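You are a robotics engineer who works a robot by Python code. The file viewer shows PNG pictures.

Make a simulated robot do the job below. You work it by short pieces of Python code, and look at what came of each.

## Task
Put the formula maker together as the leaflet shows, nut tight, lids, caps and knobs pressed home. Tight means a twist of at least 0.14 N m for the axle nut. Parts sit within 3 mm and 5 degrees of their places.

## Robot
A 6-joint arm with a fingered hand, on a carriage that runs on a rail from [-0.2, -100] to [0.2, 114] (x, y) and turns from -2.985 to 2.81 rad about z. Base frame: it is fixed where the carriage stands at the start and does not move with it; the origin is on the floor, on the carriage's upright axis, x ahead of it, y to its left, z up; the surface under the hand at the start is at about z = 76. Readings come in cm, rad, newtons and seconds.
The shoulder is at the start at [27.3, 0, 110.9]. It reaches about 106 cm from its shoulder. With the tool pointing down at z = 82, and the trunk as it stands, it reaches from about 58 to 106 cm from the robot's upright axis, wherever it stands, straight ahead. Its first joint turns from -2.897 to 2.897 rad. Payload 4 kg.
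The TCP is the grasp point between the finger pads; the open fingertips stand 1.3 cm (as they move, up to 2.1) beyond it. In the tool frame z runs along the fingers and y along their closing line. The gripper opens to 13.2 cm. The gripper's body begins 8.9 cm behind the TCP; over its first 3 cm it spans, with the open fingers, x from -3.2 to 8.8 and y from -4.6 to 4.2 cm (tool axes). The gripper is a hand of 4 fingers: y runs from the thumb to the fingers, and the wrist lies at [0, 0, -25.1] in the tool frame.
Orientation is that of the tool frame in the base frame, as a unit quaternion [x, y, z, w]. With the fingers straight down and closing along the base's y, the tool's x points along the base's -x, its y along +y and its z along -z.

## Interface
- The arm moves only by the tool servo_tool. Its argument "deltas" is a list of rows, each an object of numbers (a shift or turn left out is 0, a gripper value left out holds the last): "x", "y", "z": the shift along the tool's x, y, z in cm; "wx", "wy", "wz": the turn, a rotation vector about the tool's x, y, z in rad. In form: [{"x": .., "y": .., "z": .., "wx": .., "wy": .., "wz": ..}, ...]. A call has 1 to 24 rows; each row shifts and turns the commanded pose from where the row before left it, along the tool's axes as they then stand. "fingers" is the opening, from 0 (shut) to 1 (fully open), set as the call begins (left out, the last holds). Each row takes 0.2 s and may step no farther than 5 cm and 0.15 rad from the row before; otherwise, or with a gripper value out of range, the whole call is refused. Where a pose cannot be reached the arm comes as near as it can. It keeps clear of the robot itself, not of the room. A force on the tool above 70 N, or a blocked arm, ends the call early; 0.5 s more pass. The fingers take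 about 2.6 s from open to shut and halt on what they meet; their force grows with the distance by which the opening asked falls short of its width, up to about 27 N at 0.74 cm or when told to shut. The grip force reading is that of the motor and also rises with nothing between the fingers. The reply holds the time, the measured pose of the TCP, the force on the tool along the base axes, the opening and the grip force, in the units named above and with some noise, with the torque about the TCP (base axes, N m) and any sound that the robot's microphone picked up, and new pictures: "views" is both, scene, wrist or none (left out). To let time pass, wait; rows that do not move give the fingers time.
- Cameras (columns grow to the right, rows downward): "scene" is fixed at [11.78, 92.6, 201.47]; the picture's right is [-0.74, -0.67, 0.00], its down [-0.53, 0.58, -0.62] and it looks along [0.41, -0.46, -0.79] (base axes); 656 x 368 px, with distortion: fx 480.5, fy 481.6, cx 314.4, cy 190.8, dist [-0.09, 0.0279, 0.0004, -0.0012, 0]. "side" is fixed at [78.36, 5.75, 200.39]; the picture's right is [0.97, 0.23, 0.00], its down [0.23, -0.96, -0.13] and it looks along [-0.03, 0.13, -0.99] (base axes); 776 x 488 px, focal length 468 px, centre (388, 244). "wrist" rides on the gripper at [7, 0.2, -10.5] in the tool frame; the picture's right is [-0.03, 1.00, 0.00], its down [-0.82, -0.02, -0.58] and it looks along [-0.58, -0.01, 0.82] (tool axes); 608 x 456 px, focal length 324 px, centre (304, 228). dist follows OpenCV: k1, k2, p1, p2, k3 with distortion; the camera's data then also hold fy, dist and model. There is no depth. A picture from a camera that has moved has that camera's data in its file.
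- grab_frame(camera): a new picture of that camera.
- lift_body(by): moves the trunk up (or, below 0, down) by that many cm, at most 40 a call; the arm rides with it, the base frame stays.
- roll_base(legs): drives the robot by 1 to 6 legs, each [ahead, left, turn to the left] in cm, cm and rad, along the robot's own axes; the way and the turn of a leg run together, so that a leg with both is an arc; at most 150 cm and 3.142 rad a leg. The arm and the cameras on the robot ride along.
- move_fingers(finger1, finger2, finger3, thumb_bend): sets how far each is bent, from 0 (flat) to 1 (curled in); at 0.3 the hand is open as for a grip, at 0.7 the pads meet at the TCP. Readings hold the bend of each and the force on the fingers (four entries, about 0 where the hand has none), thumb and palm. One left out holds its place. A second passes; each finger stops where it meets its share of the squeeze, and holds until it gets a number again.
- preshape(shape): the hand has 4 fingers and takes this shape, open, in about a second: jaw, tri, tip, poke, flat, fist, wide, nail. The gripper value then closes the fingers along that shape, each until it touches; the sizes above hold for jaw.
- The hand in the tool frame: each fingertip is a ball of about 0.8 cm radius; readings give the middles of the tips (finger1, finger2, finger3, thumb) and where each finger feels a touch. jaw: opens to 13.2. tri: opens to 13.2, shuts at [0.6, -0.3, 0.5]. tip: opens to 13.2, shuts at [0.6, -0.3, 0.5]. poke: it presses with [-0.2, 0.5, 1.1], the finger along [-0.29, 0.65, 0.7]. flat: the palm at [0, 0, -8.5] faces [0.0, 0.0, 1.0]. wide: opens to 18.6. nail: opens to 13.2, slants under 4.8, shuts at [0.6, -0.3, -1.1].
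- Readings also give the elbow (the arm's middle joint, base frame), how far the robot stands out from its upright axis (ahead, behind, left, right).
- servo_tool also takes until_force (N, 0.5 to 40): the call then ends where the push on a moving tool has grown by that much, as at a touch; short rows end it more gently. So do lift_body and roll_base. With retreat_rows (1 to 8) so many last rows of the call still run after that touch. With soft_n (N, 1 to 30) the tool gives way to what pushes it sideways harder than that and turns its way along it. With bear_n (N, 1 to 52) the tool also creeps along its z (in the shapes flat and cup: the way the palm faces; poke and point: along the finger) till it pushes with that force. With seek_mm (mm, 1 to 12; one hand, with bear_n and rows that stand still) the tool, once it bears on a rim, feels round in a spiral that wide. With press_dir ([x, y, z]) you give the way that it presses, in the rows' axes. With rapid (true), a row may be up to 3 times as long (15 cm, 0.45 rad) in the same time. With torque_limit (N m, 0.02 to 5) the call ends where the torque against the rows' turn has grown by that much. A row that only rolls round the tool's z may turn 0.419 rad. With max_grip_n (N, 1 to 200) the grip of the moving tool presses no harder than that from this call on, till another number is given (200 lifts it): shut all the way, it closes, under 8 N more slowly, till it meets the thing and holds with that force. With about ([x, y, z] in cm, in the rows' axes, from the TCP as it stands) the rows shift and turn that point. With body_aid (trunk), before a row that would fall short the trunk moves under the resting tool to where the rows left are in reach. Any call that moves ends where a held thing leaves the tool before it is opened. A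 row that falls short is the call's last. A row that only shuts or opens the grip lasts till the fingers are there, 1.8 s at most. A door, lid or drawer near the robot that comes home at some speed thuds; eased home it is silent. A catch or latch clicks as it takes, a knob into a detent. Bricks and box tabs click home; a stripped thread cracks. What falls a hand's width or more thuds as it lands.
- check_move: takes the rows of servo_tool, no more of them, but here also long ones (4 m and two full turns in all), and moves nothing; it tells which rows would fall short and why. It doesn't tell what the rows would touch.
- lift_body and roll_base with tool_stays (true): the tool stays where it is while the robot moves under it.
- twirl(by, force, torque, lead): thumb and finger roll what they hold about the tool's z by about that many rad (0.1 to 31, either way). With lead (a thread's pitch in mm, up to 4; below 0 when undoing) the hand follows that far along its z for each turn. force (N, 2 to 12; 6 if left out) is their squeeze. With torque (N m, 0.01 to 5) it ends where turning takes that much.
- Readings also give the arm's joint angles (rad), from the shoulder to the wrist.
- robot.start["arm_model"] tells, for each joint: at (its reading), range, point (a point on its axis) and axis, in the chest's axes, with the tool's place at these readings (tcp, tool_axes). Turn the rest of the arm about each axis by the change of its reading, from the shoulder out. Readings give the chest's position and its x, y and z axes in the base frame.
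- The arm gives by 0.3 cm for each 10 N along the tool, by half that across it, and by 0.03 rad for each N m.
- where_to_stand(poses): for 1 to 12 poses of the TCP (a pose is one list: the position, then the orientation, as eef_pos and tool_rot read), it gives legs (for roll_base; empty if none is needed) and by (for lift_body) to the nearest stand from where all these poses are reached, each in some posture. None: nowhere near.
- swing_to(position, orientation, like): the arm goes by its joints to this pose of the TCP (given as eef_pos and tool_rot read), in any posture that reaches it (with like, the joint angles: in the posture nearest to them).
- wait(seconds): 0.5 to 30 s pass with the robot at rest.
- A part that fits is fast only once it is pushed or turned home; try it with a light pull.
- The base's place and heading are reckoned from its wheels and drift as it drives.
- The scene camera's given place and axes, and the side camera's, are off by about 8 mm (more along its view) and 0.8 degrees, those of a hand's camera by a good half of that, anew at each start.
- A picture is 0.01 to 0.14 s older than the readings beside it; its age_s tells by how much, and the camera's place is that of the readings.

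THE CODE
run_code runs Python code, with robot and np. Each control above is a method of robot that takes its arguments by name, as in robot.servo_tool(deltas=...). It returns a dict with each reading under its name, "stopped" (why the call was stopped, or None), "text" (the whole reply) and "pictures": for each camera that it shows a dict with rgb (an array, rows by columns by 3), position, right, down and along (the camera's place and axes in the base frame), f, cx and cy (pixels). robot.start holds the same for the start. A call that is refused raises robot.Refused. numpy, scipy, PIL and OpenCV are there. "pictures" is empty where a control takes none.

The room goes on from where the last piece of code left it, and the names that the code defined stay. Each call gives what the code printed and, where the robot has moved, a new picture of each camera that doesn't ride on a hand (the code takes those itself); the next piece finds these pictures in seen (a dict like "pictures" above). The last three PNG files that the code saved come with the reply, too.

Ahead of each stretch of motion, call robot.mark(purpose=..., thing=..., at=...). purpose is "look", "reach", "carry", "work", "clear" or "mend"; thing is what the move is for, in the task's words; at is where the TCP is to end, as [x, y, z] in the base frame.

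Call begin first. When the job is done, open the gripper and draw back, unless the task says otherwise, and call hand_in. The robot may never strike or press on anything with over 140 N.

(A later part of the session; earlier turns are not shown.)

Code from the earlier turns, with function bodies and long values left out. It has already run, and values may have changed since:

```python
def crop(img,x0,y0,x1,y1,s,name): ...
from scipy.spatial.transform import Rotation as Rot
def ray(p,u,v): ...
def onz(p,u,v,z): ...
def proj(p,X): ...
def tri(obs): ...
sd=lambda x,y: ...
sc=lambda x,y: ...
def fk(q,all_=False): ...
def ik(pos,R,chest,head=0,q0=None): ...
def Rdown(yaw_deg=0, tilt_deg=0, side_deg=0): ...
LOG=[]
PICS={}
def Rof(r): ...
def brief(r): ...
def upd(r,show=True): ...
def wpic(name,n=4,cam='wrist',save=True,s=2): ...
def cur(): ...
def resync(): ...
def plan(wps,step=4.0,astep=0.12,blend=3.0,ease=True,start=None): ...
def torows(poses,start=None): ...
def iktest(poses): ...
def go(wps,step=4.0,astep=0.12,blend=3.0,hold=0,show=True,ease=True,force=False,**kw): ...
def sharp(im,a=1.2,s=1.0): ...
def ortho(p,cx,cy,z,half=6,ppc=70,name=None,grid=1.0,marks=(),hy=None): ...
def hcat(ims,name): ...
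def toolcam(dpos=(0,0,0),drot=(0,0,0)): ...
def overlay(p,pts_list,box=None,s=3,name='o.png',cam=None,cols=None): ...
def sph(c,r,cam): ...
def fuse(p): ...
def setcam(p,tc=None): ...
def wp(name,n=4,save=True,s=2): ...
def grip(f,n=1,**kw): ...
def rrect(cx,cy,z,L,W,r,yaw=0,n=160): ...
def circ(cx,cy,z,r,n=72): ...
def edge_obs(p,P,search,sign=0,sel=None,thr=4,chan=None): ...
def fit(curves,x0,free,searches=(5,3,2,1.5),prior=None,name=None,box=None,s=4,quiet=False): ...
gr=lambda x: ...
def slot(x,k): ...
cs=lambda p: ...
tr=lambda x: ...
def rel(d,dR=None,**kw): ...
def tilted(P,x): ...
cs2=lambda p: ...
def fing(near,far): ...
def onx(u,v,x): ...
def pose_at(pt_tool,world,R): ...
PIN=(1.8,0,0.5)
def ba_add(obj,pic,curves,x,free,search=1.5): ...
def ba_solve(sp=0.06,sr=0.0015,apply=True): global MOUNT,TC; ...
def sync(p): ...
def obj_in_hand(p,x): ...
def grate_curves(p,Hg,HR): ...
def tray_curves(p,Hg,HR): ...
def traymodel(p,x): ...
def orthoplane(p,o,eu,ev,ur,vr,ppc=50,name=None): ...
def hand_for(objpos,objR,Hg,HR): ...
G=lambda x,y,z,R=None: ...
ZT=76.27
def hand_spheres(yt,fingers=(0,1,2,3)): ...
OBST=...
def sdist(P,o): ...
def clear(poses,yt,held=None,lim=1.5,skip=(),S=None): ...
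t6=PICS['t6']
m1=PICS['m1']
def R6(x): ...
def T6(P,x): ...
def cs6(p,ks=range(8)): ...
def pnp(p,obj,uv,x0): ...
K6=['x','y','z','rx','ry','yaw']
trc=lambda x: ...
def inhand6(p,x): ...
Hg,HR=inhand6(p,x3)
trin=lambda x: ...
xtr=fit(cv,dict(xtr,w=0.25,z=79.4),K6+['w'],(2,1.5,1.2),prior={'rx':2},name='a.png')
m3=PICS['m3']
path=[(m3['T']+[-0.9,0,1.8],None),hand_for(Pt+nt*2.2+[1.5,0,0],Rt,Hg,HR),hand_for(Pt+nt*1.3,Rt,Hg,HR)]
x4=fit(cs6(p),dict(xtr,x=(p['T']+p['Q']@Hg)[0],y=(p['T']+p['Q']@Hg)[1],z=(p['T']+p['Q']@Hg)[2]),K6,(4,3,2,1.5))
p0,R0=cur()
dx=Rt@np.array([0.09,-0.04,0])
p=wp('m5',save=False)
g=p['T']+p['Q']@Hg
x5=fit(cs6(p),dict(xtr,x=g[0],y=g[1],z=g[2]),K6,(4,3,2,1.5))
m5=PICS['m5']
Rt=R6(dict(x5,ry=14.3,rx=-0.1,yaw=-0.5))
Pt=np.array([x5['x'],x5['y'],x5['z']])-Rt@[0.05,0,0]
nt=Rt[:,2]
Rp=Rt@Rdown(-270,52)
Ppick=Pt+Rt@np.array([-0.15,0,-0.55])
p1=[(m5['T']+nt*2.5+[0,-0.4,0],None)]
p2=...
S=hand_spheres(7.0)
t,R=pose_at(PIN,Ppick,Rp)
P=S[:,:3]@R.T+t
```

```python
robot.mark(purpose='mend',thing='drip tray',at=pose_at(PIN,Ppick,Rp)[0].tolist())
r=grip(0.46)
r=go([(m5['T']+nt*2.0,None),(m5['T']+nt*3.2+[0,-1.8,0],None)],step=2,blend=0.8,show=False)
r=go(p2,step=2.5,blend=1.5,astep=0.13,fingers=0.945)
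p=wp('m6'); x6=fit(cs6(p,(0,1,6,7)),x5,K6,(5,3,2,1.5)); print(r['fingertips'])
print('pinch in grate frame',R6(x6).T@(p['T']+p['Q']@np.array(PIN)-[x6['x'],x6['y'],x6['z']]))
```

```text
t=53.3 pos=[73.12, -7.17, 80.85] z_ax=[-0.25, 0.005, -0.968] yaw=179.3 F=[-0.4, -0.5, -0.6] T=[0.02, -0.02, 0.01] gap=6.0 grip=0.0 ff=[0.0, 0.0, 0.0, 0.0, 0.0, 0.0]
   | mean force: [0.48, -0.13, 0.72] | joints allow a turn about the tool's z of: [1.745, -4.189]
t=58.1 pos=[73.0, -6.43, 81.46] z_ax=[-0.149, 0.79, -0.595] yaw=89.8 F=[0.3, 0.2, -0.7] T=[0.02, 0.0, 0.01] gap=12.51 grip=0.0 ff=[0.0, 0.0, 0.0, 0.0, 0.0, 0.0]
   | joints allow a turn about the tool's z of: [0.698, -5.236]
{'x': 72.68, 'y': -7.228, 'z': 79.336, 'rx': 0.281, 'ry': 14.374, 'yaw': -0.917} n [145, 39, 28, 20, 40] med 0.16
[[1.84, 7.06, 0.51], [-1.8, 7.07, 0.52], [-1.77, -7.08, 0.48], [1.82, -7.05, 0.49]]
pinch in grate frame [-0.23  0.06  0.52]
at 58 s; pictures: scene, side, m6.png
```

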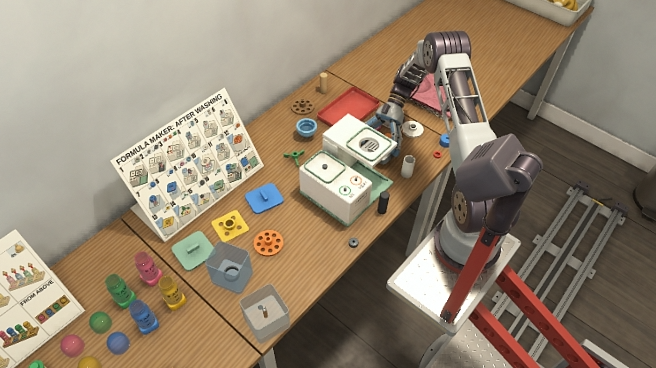

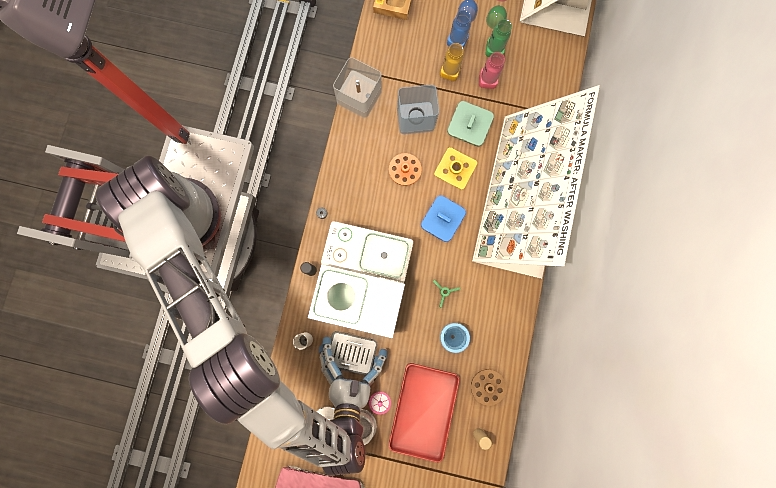

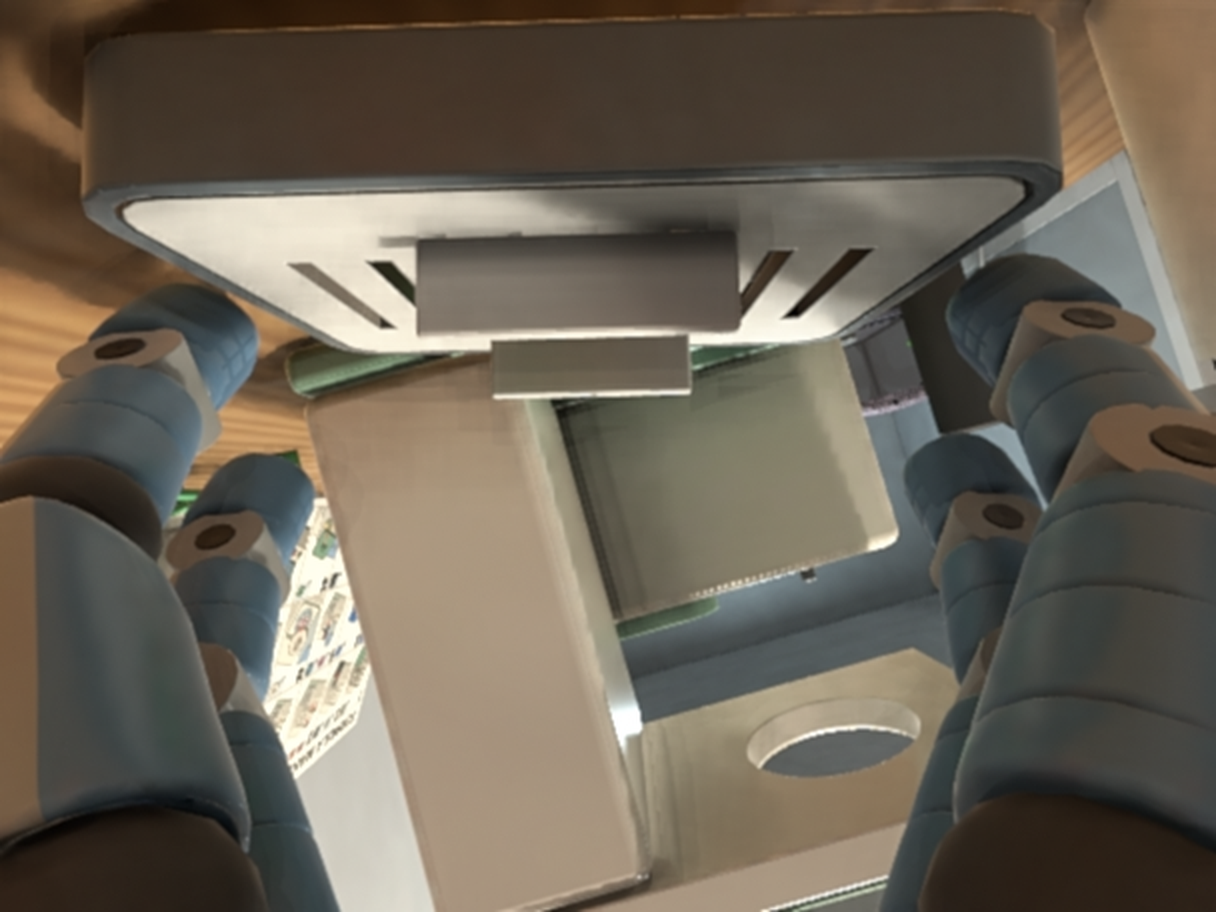

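```python
r=rel(Rt@np.array([0.1,-0.04,-1.07]),step=0.35,ease=False,until_force=3)
r=grip(0.6,n=2,max_grip_n=16)
p=wp('m7',save=False); x7=fit(cs6(p,(0,1,6,7)),x6,K6,(5,3,2,1.5)); print(r['fingertips'])
print('pinch in grate frame',R6(x7).T@(p['T']+p['Q']@np.array(PIN)-[x7['x'],x7['y'],x7['z']]))
hcat([ortho(t6,69,6.5,77.7,8.5,48,hy=7.5),ortho(t6,69,6.5,78.55,8.5,48,hy=7.5)],'a.png')
crop(sharp(t6['rgb'],.5),170,0,440,110,6,'b.png')
hcat([ortho(m1,68,2,77.7,8.5,48,hy=4),ortho(m1,68,2,78.55,8.5,48,hy=4),ortho(PICS['m2'],68,2,78.55,8.5,48,hy=4),ortho(PICS['m4'],68,2,78.55,8.5,48,hy=4)],'c.png')
```

```text
t=59.2 pos=[72.82, -6.55, 80.38] z_ax=[-0.151, 0.791, -0.593] yaw=90.0 F=[-0.3, -0.6, -0.6] T=[0.06, -0.08, -0.02] gap=12.51 grip=0.2 ff=[0.0, 0.0, 0.0, 0.0, 0.3, 0.0]
   | joints allow a turn about the tool's z of: [0.698, -5.236]
t=60.3 pos=[72.83, -6.56, 80.39] z_ax=[-0.149, 0.79, -0.595] yaw=89.8 F=[0.4, 0.6, 0.2] T=[-0.01, -0.02, 0.01] gap=10.0 grip=1.5 ff=[9.7, 0.0, 0.0, 0.0, 9.9, 0.0]
   | mean force: [0.09, 0.08, -0.05] | touch: [[1.81, 6.06, 0.34], -, -, [1.77, -5.93, 0.18]] | joints allow a turn about the tool's z of: [0.698, -5.236]
{'x': 72.583, 'y': -7.369, 'z': 79.3, 'rx': 0.364, 'ry': 14.593, 'yaw': -1.151} n [132, 39, 22, 21, 40] med 0.15
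[[1.84, 6.6, 0.58], [-1.78, 4.57, 0.62], [-1.77, -4.49, 0.55], [1.84, -6.51, 0.47]]
pinch in grate frame [-0.01  0.14 -0.6 ]
at 60 s; pictures: scene, side, a.png, b.png, c.png
```

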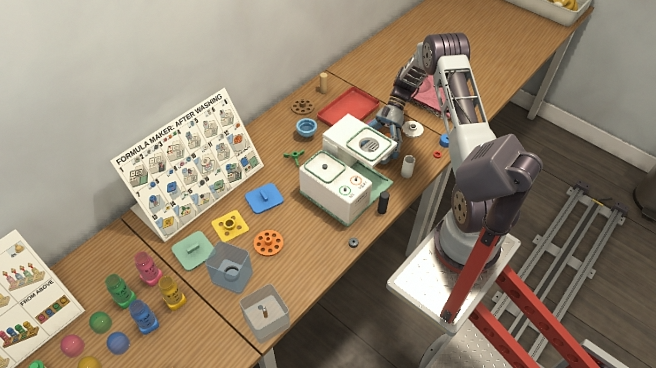

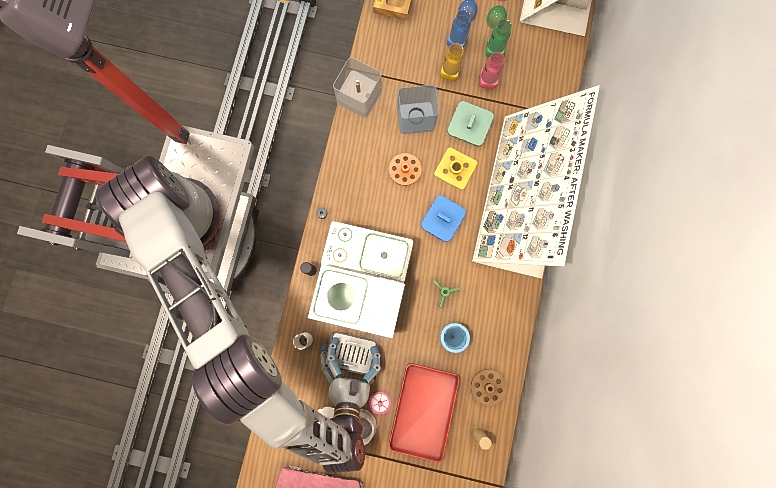

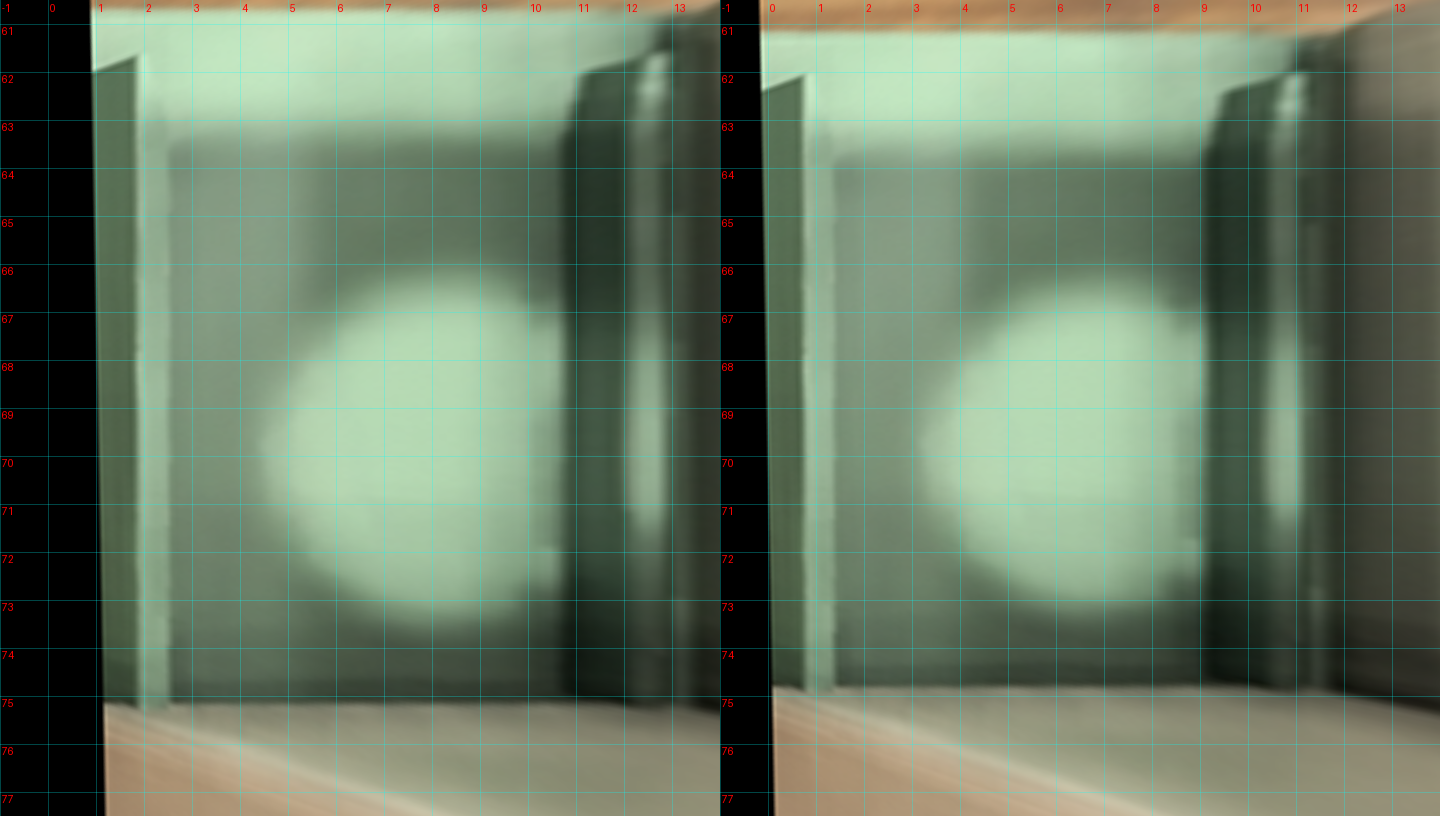

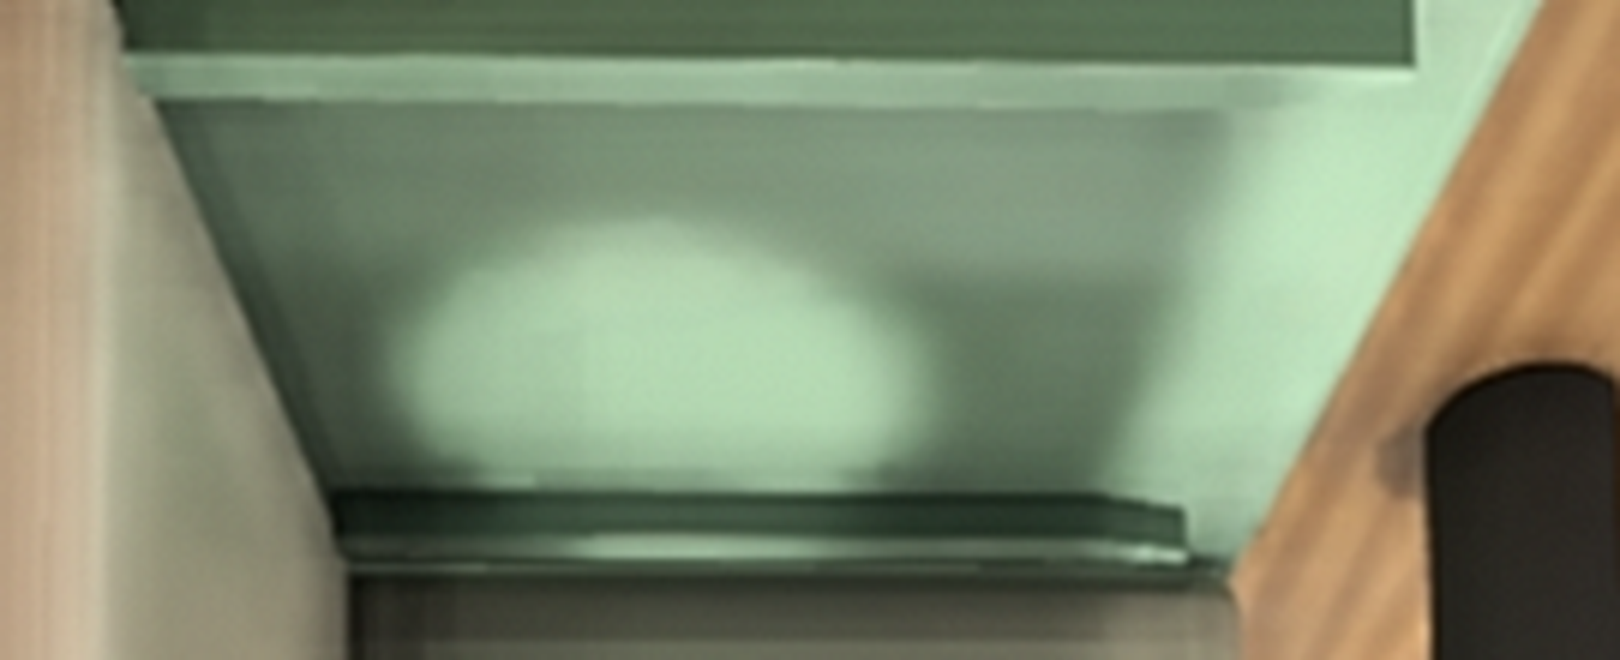

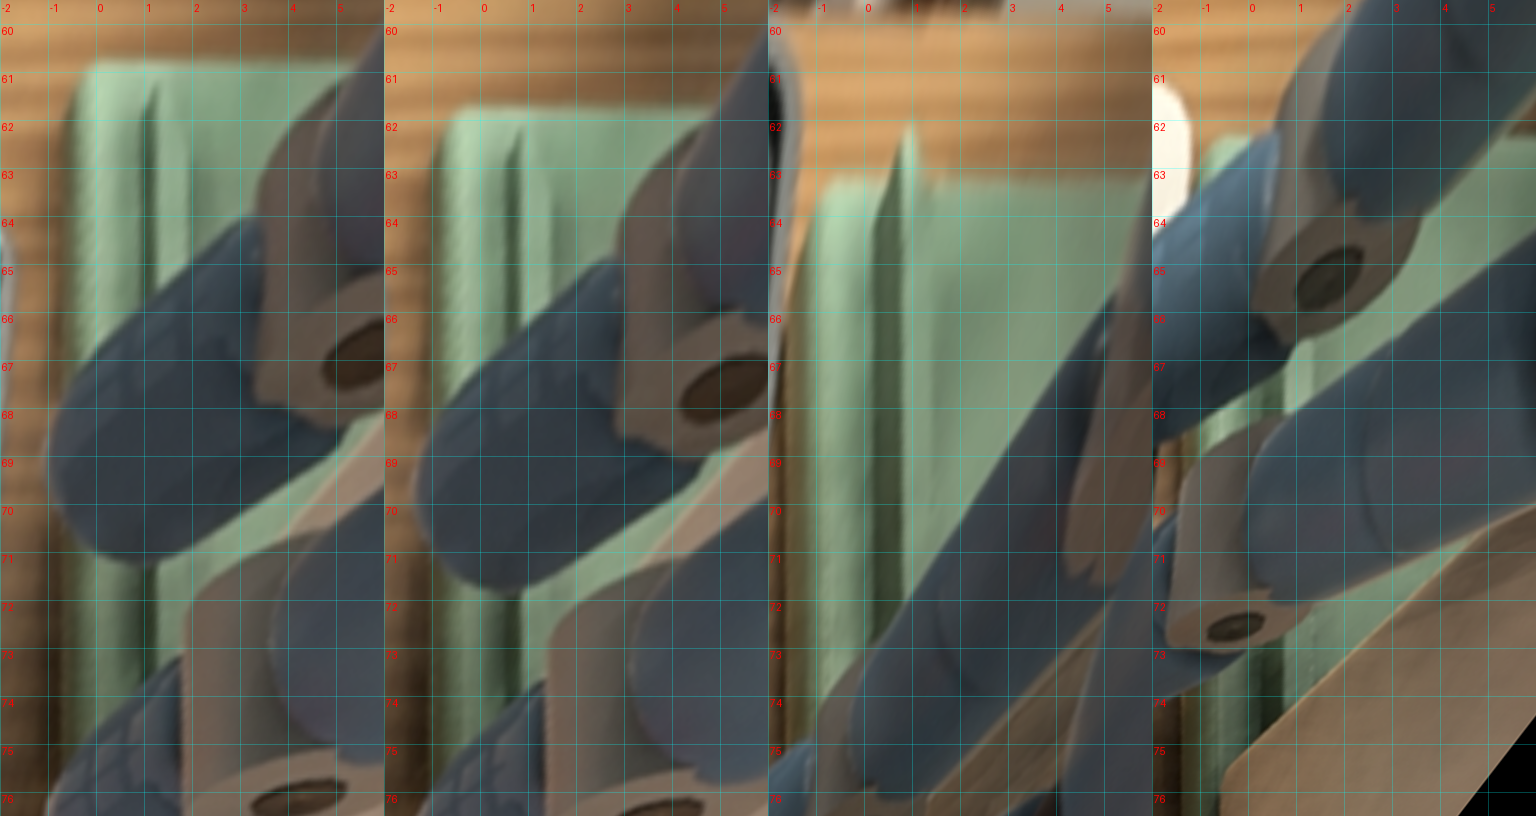

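```python
m7=PICS['m7']; sync(m7)
Hg,HR=inhand6(m7,x7)
def trayS_(): return np.vstack([np.c_[(rrect(0,0,z,11.4,8.4,1.0,0,40))@HR.T+Hg,np.full(40,0.3)] for z in(-0.3,-1.4)])
Rl=Rot.from_euler('x',-3,degrees=True).as_matrix()
Rm=Rot.from_euler('y',7,degrees=True).as_matrix()
path=[hand_for((72.4,-7.2,82.0),Rot.from_euler('y',12,degrees=True).as_matrix(),Hg,HR),hand_for((70,-5.8,84.0),Rm,Hg,HR),hand_for((68.2,-3.5,84.5),np.eye(3),Hg,HR)]
b=clear(plan(path,step=1.5,blend=1.5),[6.55,2.7,2.7,6.55],held=trayS_(),lim=2.5)
```

```text
clearance 8 rows {'table': (0.27, 0, [4.6, -5.6, -1.7]), 'base': (2.36, 1, [-0.0, -4.8, 4.1]), 'cup': (2.45, 0, [7.6, 0.1, -11.0]), 'oknob': (2.25, 0, [7.6, 0.1, -10.1]), 'column': (0.6, 6, [-0.6, -5.6, 3.0]), 'tube': (0.32, 7, [1.8, 6.6, -1.0])}
at 60 s; pictures: none, as the robot has not moved
```

```python
pathA=[hand_for((72.4,-7.3,82.5),Rot.from_euler('y',12,degrees=True).as_matrix(),Hg,HR),hand_for((70.5,-7.3,86.3),Rm,Hg,HR),hand_for((66.9,-6.2,87.0),np.eye(3),Hg,HR)]
pathB=[hand_for((66.9,-2,86.2),np.eye(3),Hg,HR),hand_for((66.9,4.0,81.6),Rl,Hg,HR),hand_for((66.9,5.8,80.9),Rl,Hg,HR)]
b=clear(plan(pathA+pathB,step=1.5,blend=1.5),[6.55,2.7,2.7,6.55],held=trayS_(),lim=2.5)
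robot.mark(purpose='mend',thing='drip tray with grate',at=hand_for((66.9,6.06,79.4),np.eye(3),Hg,HR)[0].tolist())
r=go(pathA,step=1.6,blend=1.5,fingers=0.6)
p=wp('m8'); print(r['fingertips']); g=p['T']+p['Q']@Hg
x8=fit(cs6(p,(0,1,6,7)),dict(x=g[0],y=g[1],z=g[2],rx=0,ry=0,yaw=0),K6,(5,3,2,1.5))
```

```text
clearance 18 rows {'table': (0.31, 0, [4.6, -5.6, -1.7]), 'base': (1.28, 17, [-0.0, -4.8, 4.1]), 'cup': (2.44, 0, [7.6, 0.1, -11.0]), 'oknob': (2.29, 0, [7.6, 0.1, -10.1]), 'tube': (0.22, 10, [4.7, 5.6, -2.0]), 'column': (0.71, 13, [1.8, -6.6, -1.8]), 'head': (-0.05, 17, [-3.5, 0.0, -12.5]), 'seat': (1.71, 17, [-3.5, 0.0, -12.5]), 'body': (2.02, 17, [-0.9, -4.8, 3.4])}
t=62.6 pos=[66.7, -5.17, 88.29] z_ax=[-0.017, 0.779, -0.627] yaw=91.3 F=[-0.2, -0.1, -1.5] T=[-0.01, 0.01, 0.0] gap=7.92 grip=1.7 ff=[8.8, 0.0, 0.0, 0.0, 8.7, 0.1]
   | touch: [[1.72, 6.31, 0.2], -, -, [1.96, -5.71, -0.19]] | joints allow a turn about the tool's z of: [1.047, -4.887]
[[1.8, 6.81, 0.29], [-1.82, 3.46, 0.53], [-1.81, -3.34, 0.51], [1.82, -6.3, 0.41]]
{'x': 66.505, 'y': -6.236, 'z': 87.25, 'rx': -2.248, 'ry': 0.6, 'yaw': 0.683} n [118, 38, 21, 21, 37] med 0.2
at 63 s; pictures: scene, side, m8.png
```

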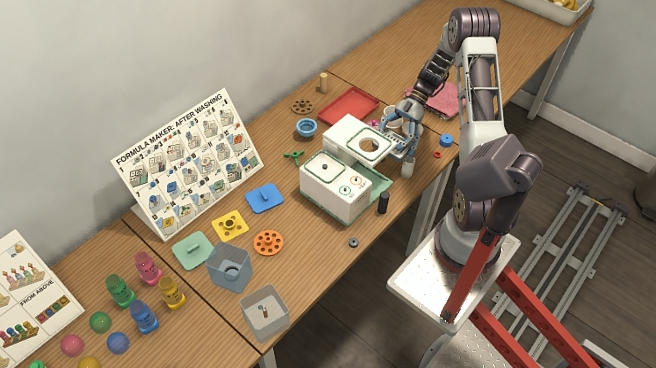

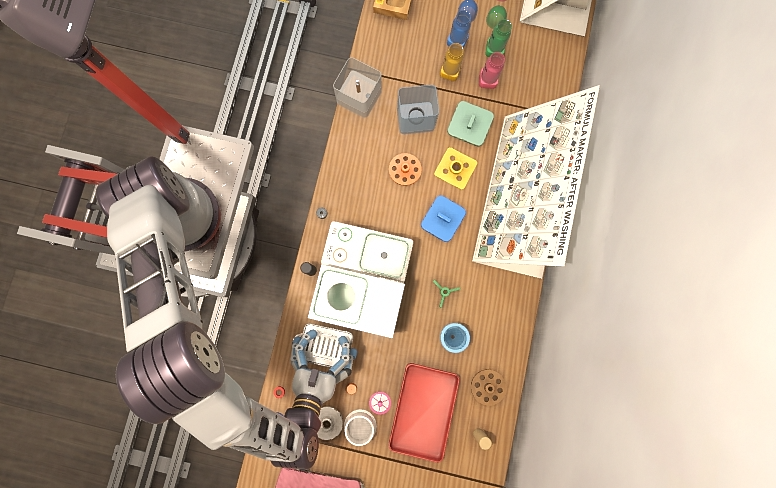

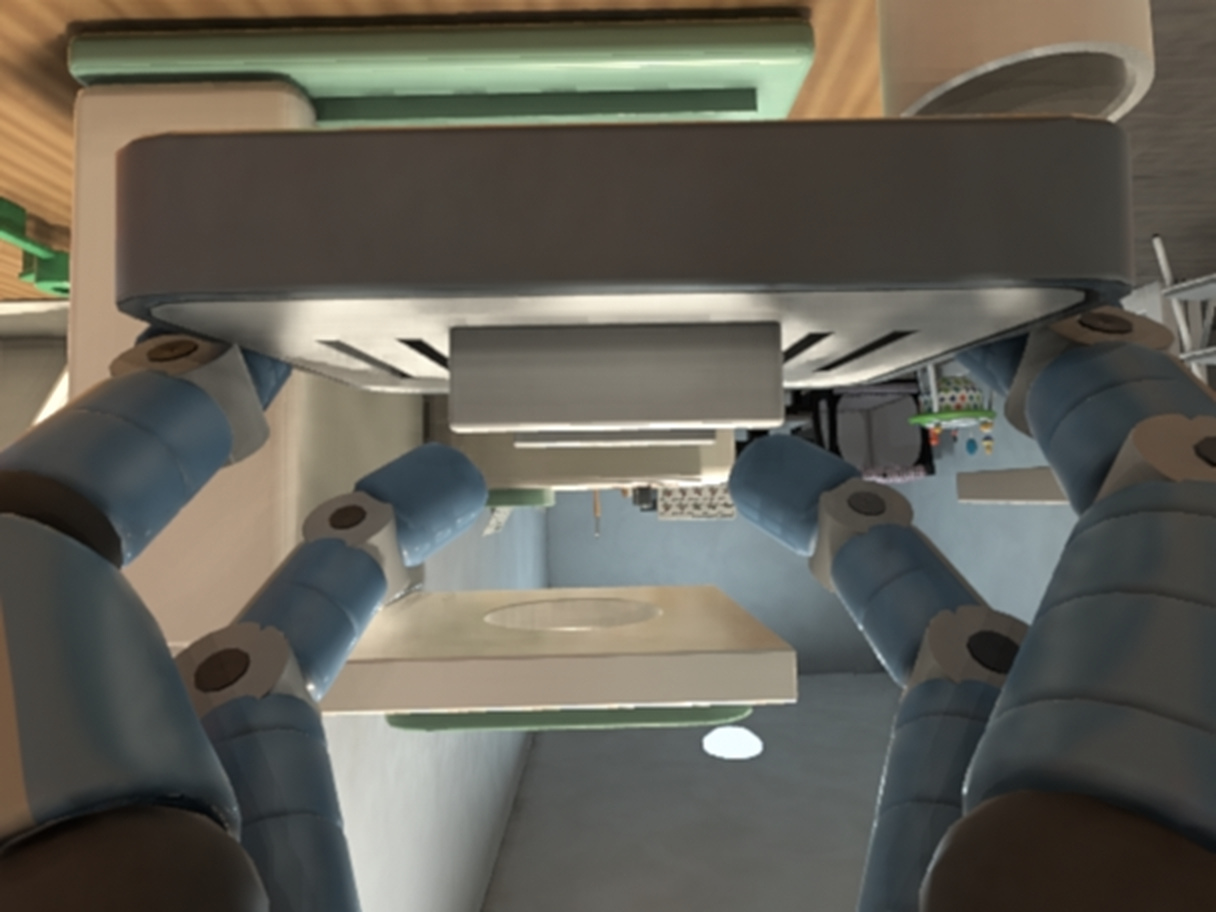

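```python
m8=PICS['m8']; sync(m8)
Hg,HR=inhand6(m8,x8); print(Hg)
Rl=Rot.from_euler('x',1.0,degrees=True).as_matrix()
pathB=[hand_for((66.55,-1.2,87.0),Rl,Hg,HR),hand_for((66.6,1.5,83.6),Rl,Hg,HR),hand_for((66.7,4.6,81.2),Rl,Hg,HR),hand_for((66.7,6.06,80.6),Rl,Hg,HR)]
b=clear(plan(pathB,step=1.5,blend=1.2),[6.8,3.4,3.4,6.3],held=trayS_(),lim=2.5)
print(np.degrees(np.arccos(-pathB[0][1][2,2])))
print('tube top',onz(m1,561/2,722/2,84.1),tri([(m1,561/2,722/2),(PICS['m4'],616/2,722/2),(PICS['m2'],621/2,881/2)]))
```

```text
[ 1.43  0.27 -0.12]
clearance 11 rows {'tube': (0.75, 4, [4.9, 5.5, -2.6]), 'head': (1.23, 10, [-3.5, 0.0, -12.5]), 'column': (0.75, 9, [1.8, -6.5, -1.8]), 'base': (1.13, 10, [5.0, 5.0, -2.7]), 'body': (1.72, 10, [0.1, -4.4, 4.1])}
54.43273774909131
tube top [60.95 -7.04 84.1 ] (array([59.95, -6.96, 83.45]), [0.03, 0.04, 0.02])
at 63 s; pictures: none, as the robot has not moved
```

```python
OBST['tube']=('c',(59.95,-6.96),1.7,83.5)
r=go(pathB,step=1.2,blend=1.2,until_force=4)
p=wp('m9'); print(r['fingertips']); g=p['T']+p['Q']@Hg
x9=fit(cs6(p,(0,1,6,7)),dict(x=g[0],y=g[1],z=g[2],rx=1,ry=0,yaw=0),K6,(5,3,2,1.5))
```

```text
t=69.0 pos=[67.18, 6.86, 81.68] z_ax=[0.007, 0.816, -0.578] yaw=90.1 F=[0.0, 0.2, -1.0] T=[0.02, -0.03, 0.04] gap=7.96 grip=1.5 ff=[8.7, 0.1, 0.0, 0.1, 8.7, 0.1]
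   | touch: [[1.78, 6.3, 0.36], -, -, [1.95, -5.64, -0.21]] | joints allow a turn about the tool's z of: [1.222, -4.712]
[[1.8, 6.81, 0.29], [-1.82, 3.52, 0.46], [-1.86, -3.52, 0.52], [1.82, -6.3, 0.41]]
{'x': 66.93, 'y': 5.936, 'z': 80.611, 'rx': -0.99, 'ry': -0.232, 'yaw': -0.697} n [127, 36, 21, 21, 30] med 0.21
at 69 s; pictures: scene, side, m9.png
```

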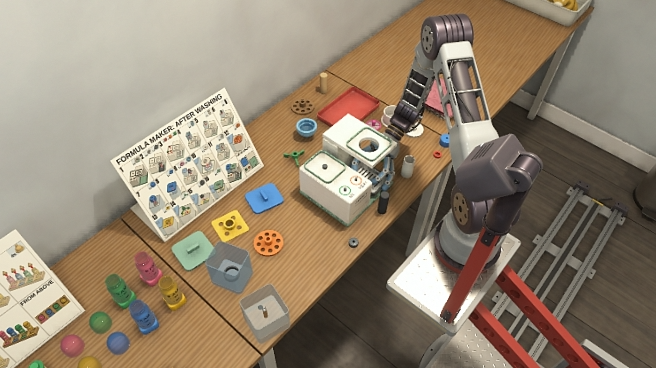

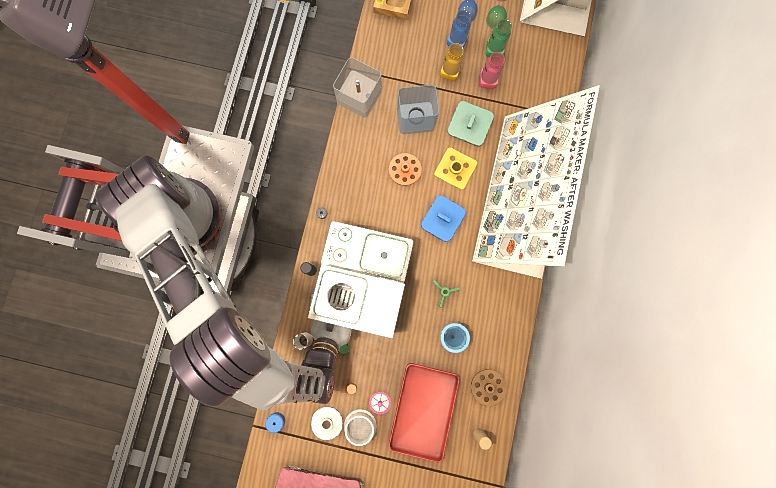

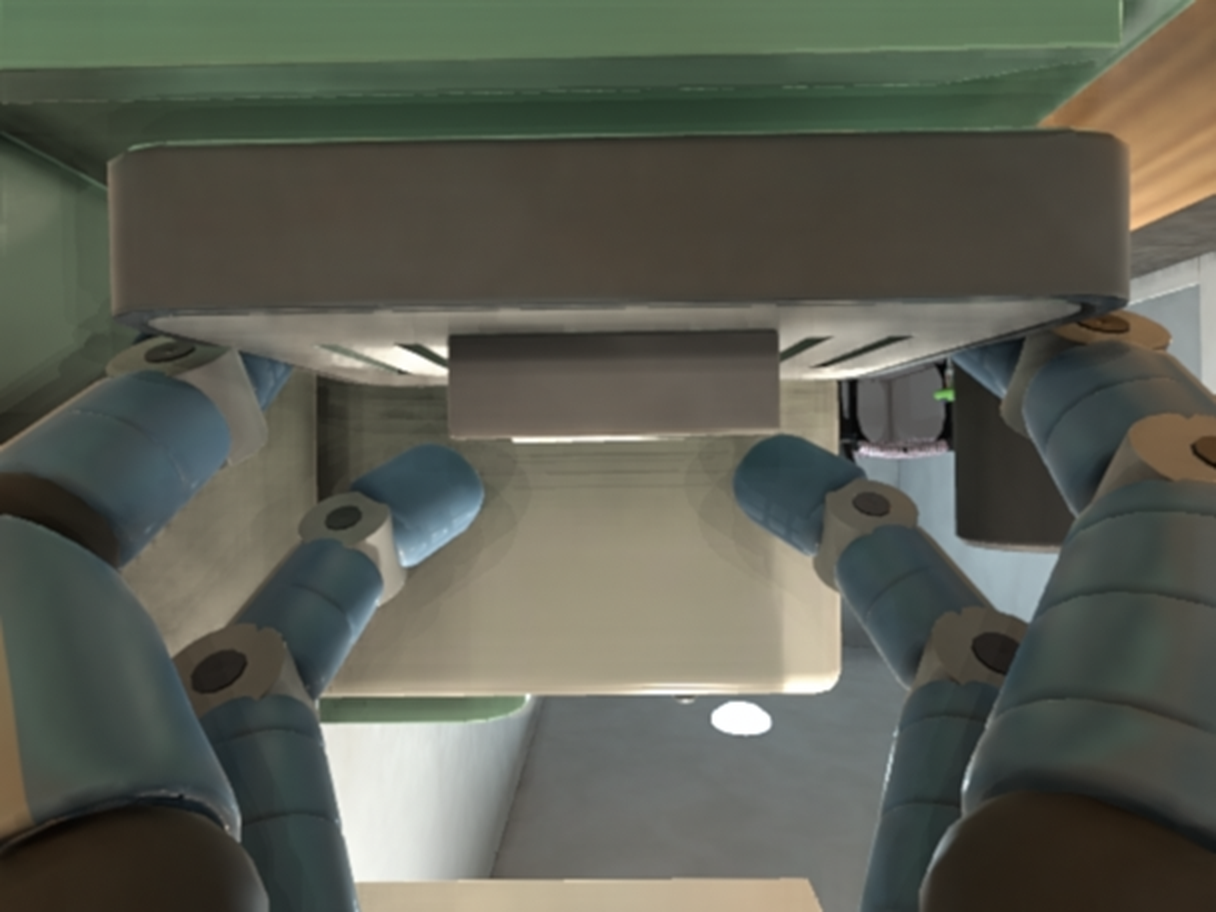

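```python
p0,R0=cur()
R1=Rot.from_euler('z',0.5,degrees=True).as_matrix()@R0
r=go([(p0+[-0.25,0.12,-0.3],R1),(p0+[-0.25,0.12,-1.5],R1)],step=[0.3,0.15],blend=0,ease=False,until_force=3)
p=wp('m10'); print(r['fingertips']); g=p['T']+p['Q']@Hg
x10=fit(cs6(p,(0,1,6,7)),dict(x9,x=g[0],y=g[1],z=g[2]),K6,(5,3,2,1.5))
```

```text
t=71.3 pos=[66.83, 7.1, 80.54] z_ax=[-0.002, 0.815, -0.58] yaw=90.6 F=[0.3, 1.1, 1.0] T=[0.0, 0.05, 0.01] gap=7.93 grip=3.3 ff=[9.2, 0.0, 0.0, 0.0, 9.3, 0.0] STOP:stopped in row 9: the force on the tool changed by as much as was asked; the commanded pose now lies on the row's line, as far along as the tool got
   | touch: [[1.83, 6.37, 0.22], -, -, [1.85, -5.72, -0.1]] | joints allow a turn about the tool's z of: [1.222, -4.712] | stopped in row 9: the force on the tool changed by as much as was asked; the commanded pose now lies on the row's line, as far along as the tool got
[[1.8, 6.81, 0.29], [-1.82, 3.52, 0.46], [-1.86, -3.52, 0.52], [1.78, -6.28, 0.32]]
{'x': 66.658, 'y': 6.102, 'z': 79.489, 'rx': 0.105, 'ry': -0.102, 'yaw': -0.256} n [132, 38, 21, 23, 32] med 0.17
at 71 s; pictures: scene, side, m10.png
```

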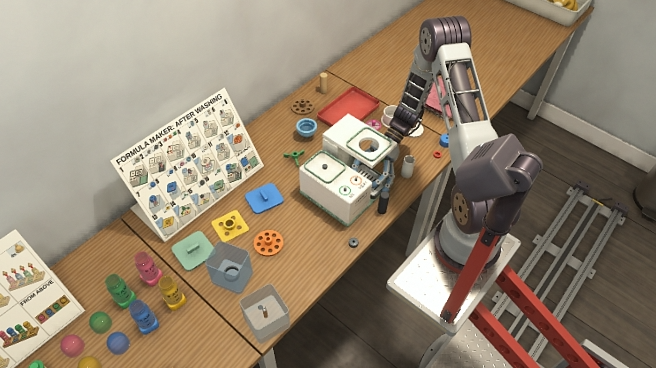

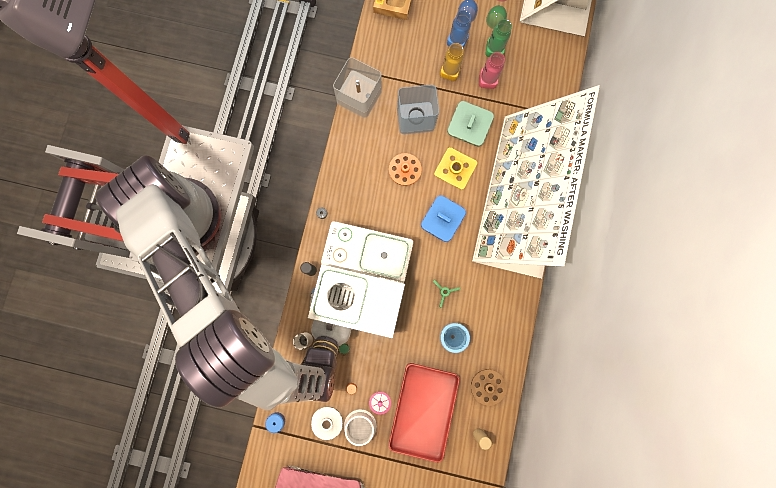

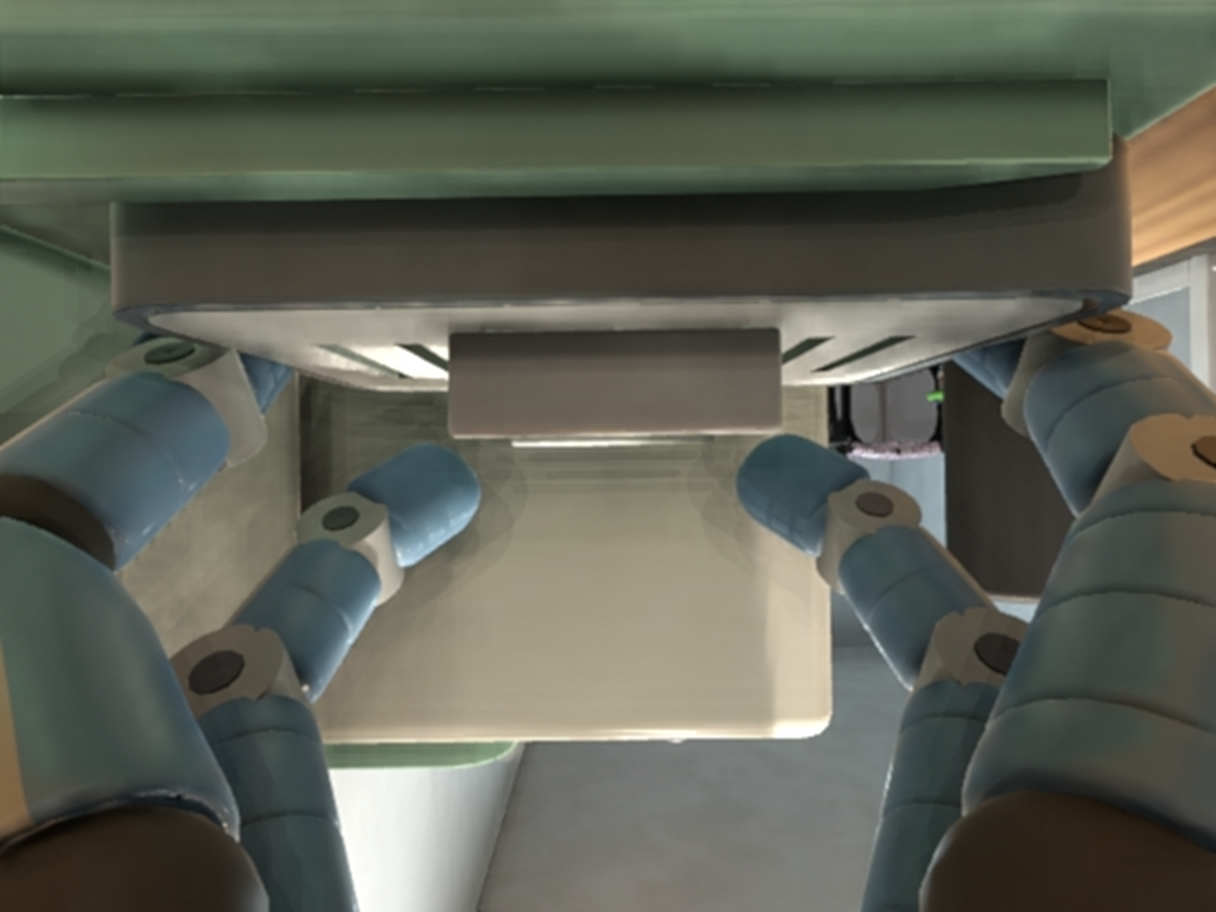

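```python
m10=PICS['m10']; sync(m10)
OBST['base']=('b',(60.6,81.7),(-0.5,23.8),(ZT,77.8)); OBST['column']=('b',(75.15,81.4),(-0.1,12.3),(ZT,94))
OBST['tray']=('b',(60.66,72.66),(1.56,10.56),(77.8,79.5)); OBST['rib']=('b',(64.46,68.86),(3.19,3.5),(77.8,80.8)); OBST['rail']=('b',(62,75.2),(0.8,1.42),(77.8,78.55))
OBST['gknob']=('c',(69.9,-6.3),1.3,78.3)
print('pinch now',m10['T']+m10['Q']@np.array(PIN))
yt=5.3; FT=(1.8,yt,0.5)
Rs=Rot.from_euler('y',-11,degrees=True).as_matrix()@Rdown(-270,53)
for xx_ in(59.7,62.6):
    t,R=pose_at(FT,(xx_,5.7,78.9),Rs); S=hand_spheres(yt); P=S[:,:3]@R.T+t
    print(xx_,t,{k:(round(float((sdist(P,o)-S[:,3]).min()),2),np.round(S[(sdist(P,o)-S[:,3]).argmin(),:3],1).tolist()) for k,o in OBST.items() if (sdist(P,o)-S[:,3]).min()<2})
    print(R@np.array([1.8,-yt,.5])+t)
```

```text
pinch now [66.9   6.4  78.79]
59.7 [64.57  6.38 81.62] {'table': (1.83, [1.8, 5.3, 0.5]), 'base': (0.62, [1.8, 5.3, 0.5]), 'head': (1.44, [-3.5, 0.0, -12.5]), 'tube': (1.29, [6.2, 0.1, -11.0]), 'filter': (1.8, [-1.8, 5.3, 0.5]), 'tray': (0.16, [1.8, 5.3, 0.5]), 'rib': (1.22, [1.8, -5.8, -0.9])}
[70.11  5.7  80.92]
62.6 [67.47  6.38 81.62] {'table': (1.83, [1.8, 5.3, 0.5]), 'base': (0.3, [1.8, 5.3, 0.5]), 'head': (1.44, [-3.5, 0.0, -12.5]), 'column': (0.69, [1.8, -6.0, -1.7]), 'tray': (-1.4, [1.8, 5.3, 0.5]), 'rib': (1.77, [1.8, 5.8, -0.9]), 'rail': (1.73, [1.8, 6.0, -2.8])}
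[73.01  5.7  80.92]
at 71 s; pictures: none, as the robot has not moved
```

```python
robot.mark(purpose='work',thing='drip tray',at=[67.5,6.6,81.6])
r=grip(0.945)
print(r['fingertips'])
FT=(1.8,7.07,0.5); ft=m10['T']+m10['Q']@np.array(FT)
Rs=Rot.from_euler('y',-10,degrees=True).as_matrix()@Rdown(-270,53.5)
path=[pose_at(FT,(ft[0],5.9,78.72),Rs)]
b=clear(plan(path,astep=0.06),7.07,lim=1.5)
r=go(path,astep=0.06,until_force=4)
if not r['stopped']:
    r=rel([1.6,0,0],step=0.2,ease=False,fingers=0.68,until_force=5)
p=wp('m11'); print(r['fingertips'])
x11=fit(cs6(p,(0,1,6,7)),dict(x10,x=69.1),K6,(8,5,3,2,1.5))
```

```text
t=73.3 pos=[66.82, 7.1, 80.52] z_ax=[0.0, 0.815, -0.58] yaw=90.6 F=[-0.3, 0.4, -0.2] T=[-0.02, -0.04, 0.0] gap=12.59 grip=0.1 ff=[0.1, 0.0, 0.1, 0.0, 0.1, 0.0]
   | mean force: [-0.08, -0.13, 0.14] | joints allow a turn about the tool's z of: [1.222, -4.712]
[[1.8, 7.35, 0.52], [-1.82, 6.93, 0.52], [-1.82, -6.98, 0.46], [1.85, -7.04, 0.54]]
clearance 4 rows {'base': (0.39, 0, [1.8, 7.1, 0.5]), 'column': (0.39, 0, [1.8, -7.1, 0.5]), 'tray': (-0.27, 0, [1.8, 6.9, -1.1]), 'gknob': (1.41, 0, [7.6, 0.1, -10.1]), 'head': (1.38, 3, [-3.5, 0.0, -12.5])}
t=74.7 pos=[66.56, 6.67, 81.65] z_ax=[0.101, 0.805, -0.584] yaw=90.4 F=[0.2, 0.2, 0.3] T=[0.0, 0.01, 0.0] gap=12.5 grip=0.1 ff=[0.2, 0.0, 0.1, 0.0, 0.1, 0.0]
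   | joints allow a turn about the tool's z of: [1.396, -4.538]
t=76.4 pos=[67.32, 6.65, 81.73] z_ax=[0.103, 0.805, -0.584] yaw=90.1 F=[-1.0, -0.3, 0.7] T=[0.02, 0.01, 0.0] gap=8.6 grip=0.0 ff=[0.2, 0.0, 0.1, 0.0, 0.0, 0.0] STOP:stopped in row 6: the force on the tool changed by as much as was asked; the commanded pose now lies on the row's line, as far along as the tool got
   | joints allow a turn about the tool's z of: [1.396, -4.538] | stopped in row 6: the force on the tool changed by as much as was asked; the commanded pose now lies on the row's line, as far along as the tool got
[[1.84, 5.33, 0.57], [-1.76, 5.19, 0.5], [-1.86, -5.19, 0.55], [1.87, -5.21, 0.5]]
{'x': 69.048, 'y': 6.103, 'z': 79.539, 'rx': 0.036, 'ry': -0.051, 'yaw': -0.052} n [123, 40, 40, 16, 21] med 0.14
at 76 s; pictures: scene, side, m11.png
```

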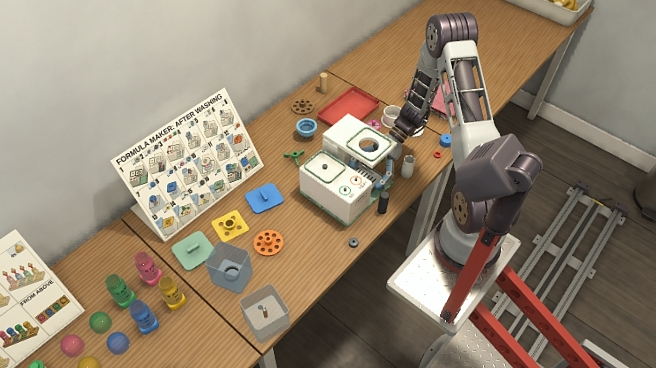

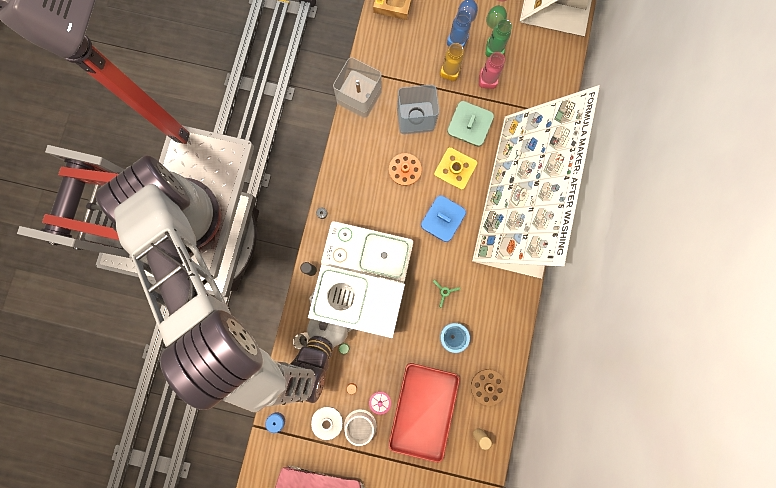

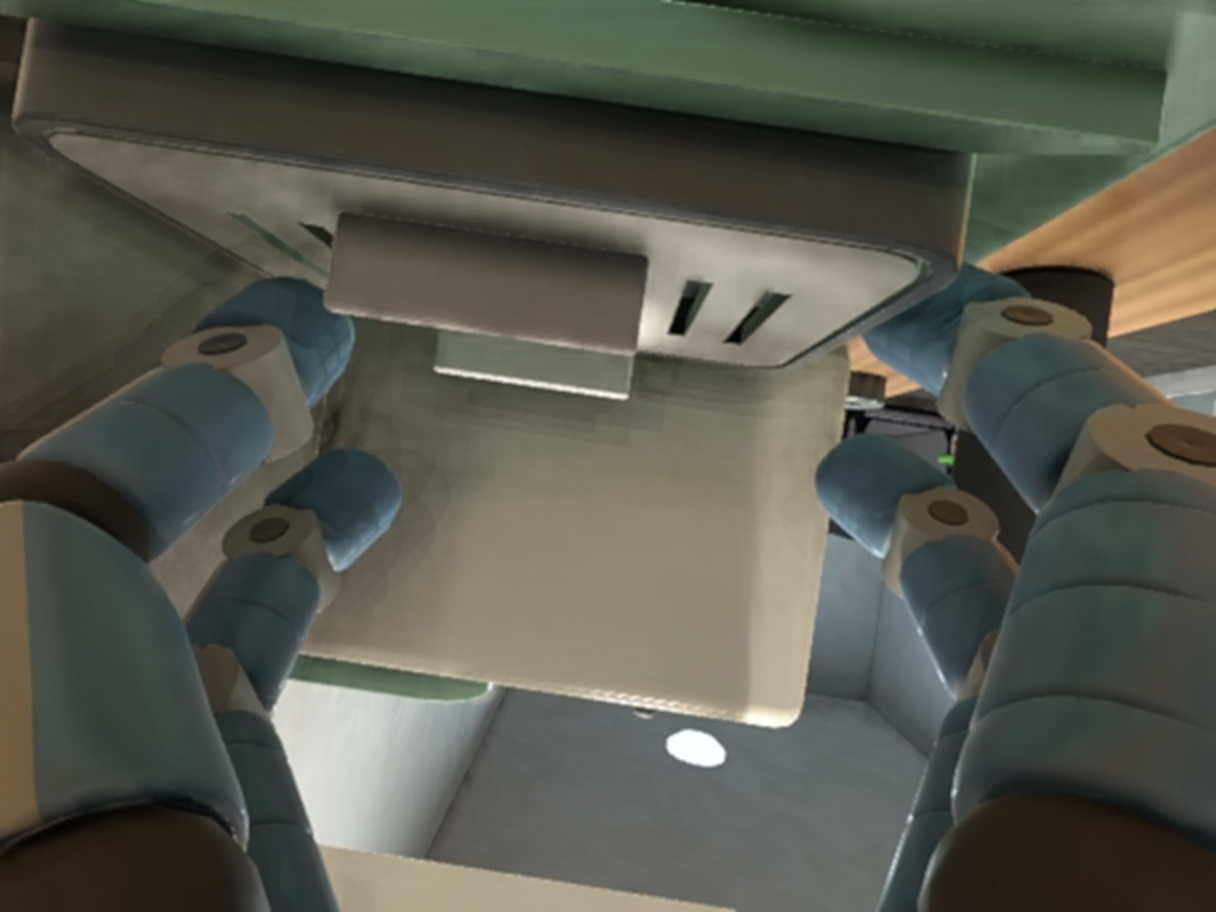

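```python
m11=PICS['m11']; sync(m11)
OBST['tray']=('b',(63.15,75.15),(1.56,10.56),(77.8,79.5)); OBST['rib']=('b',(66.9,71.3),(3.19,3.5),(77.8,80.85))
T0=m11['T']
path=[(T0+[-0.5,-1.0,0.7],None),(T0+[-0.3,-4.2,3.4],Rot.from_euler('y',-4,degrees=True).as_matrix()@Rdown(-270,53)),((68,-6,88.5),Rdown(-268,42)),((70,-8.5,86),Rdown(-258,6))]
b=clear(plan(path,step=2.5,blend=[0.8,2,3]),5.2,lim=2)
```

```text
clearance 13 rows {'base': (0.81, 0, [1.8, 5.2, 0.5]), 'head': (1.04, 1, [-3.5, 0.0, -9.5]), 'column': (1.04, 3, [-1.8, -6.0, -1.7]), 'tray': (0.09, 0, [1.8, 5.2, 0.5]), 'rib': (0.97, 1, [1.8, -5.2, 0.5])}
at 76 s; pictures: none, as the robot has not moved
```

```python
robot.mark(purpose='reach',thing='green knob',at=[70,-6.3,78.2])
r=go(path,step=2.5,blend=[0.8,2,3])
p=wp('k1')
```

```text
t=79.4 pos=[70.06, -8.47, 86.0] z_ax=[-0.021, 0.104, -0.994] yaw=101.6 F=[-0.5, -0.3, 0.0] T=[0.0, -0.01, 0.01] gap=8.91 grip=0.0 ff=[0.1, 0.1, 0.1, 0.1, 0.0, 0.0]
   | joints allow a turn about the tool's z of: [0.698, -5.236]
at 79 s; pictures: scene, side, k1.png
```

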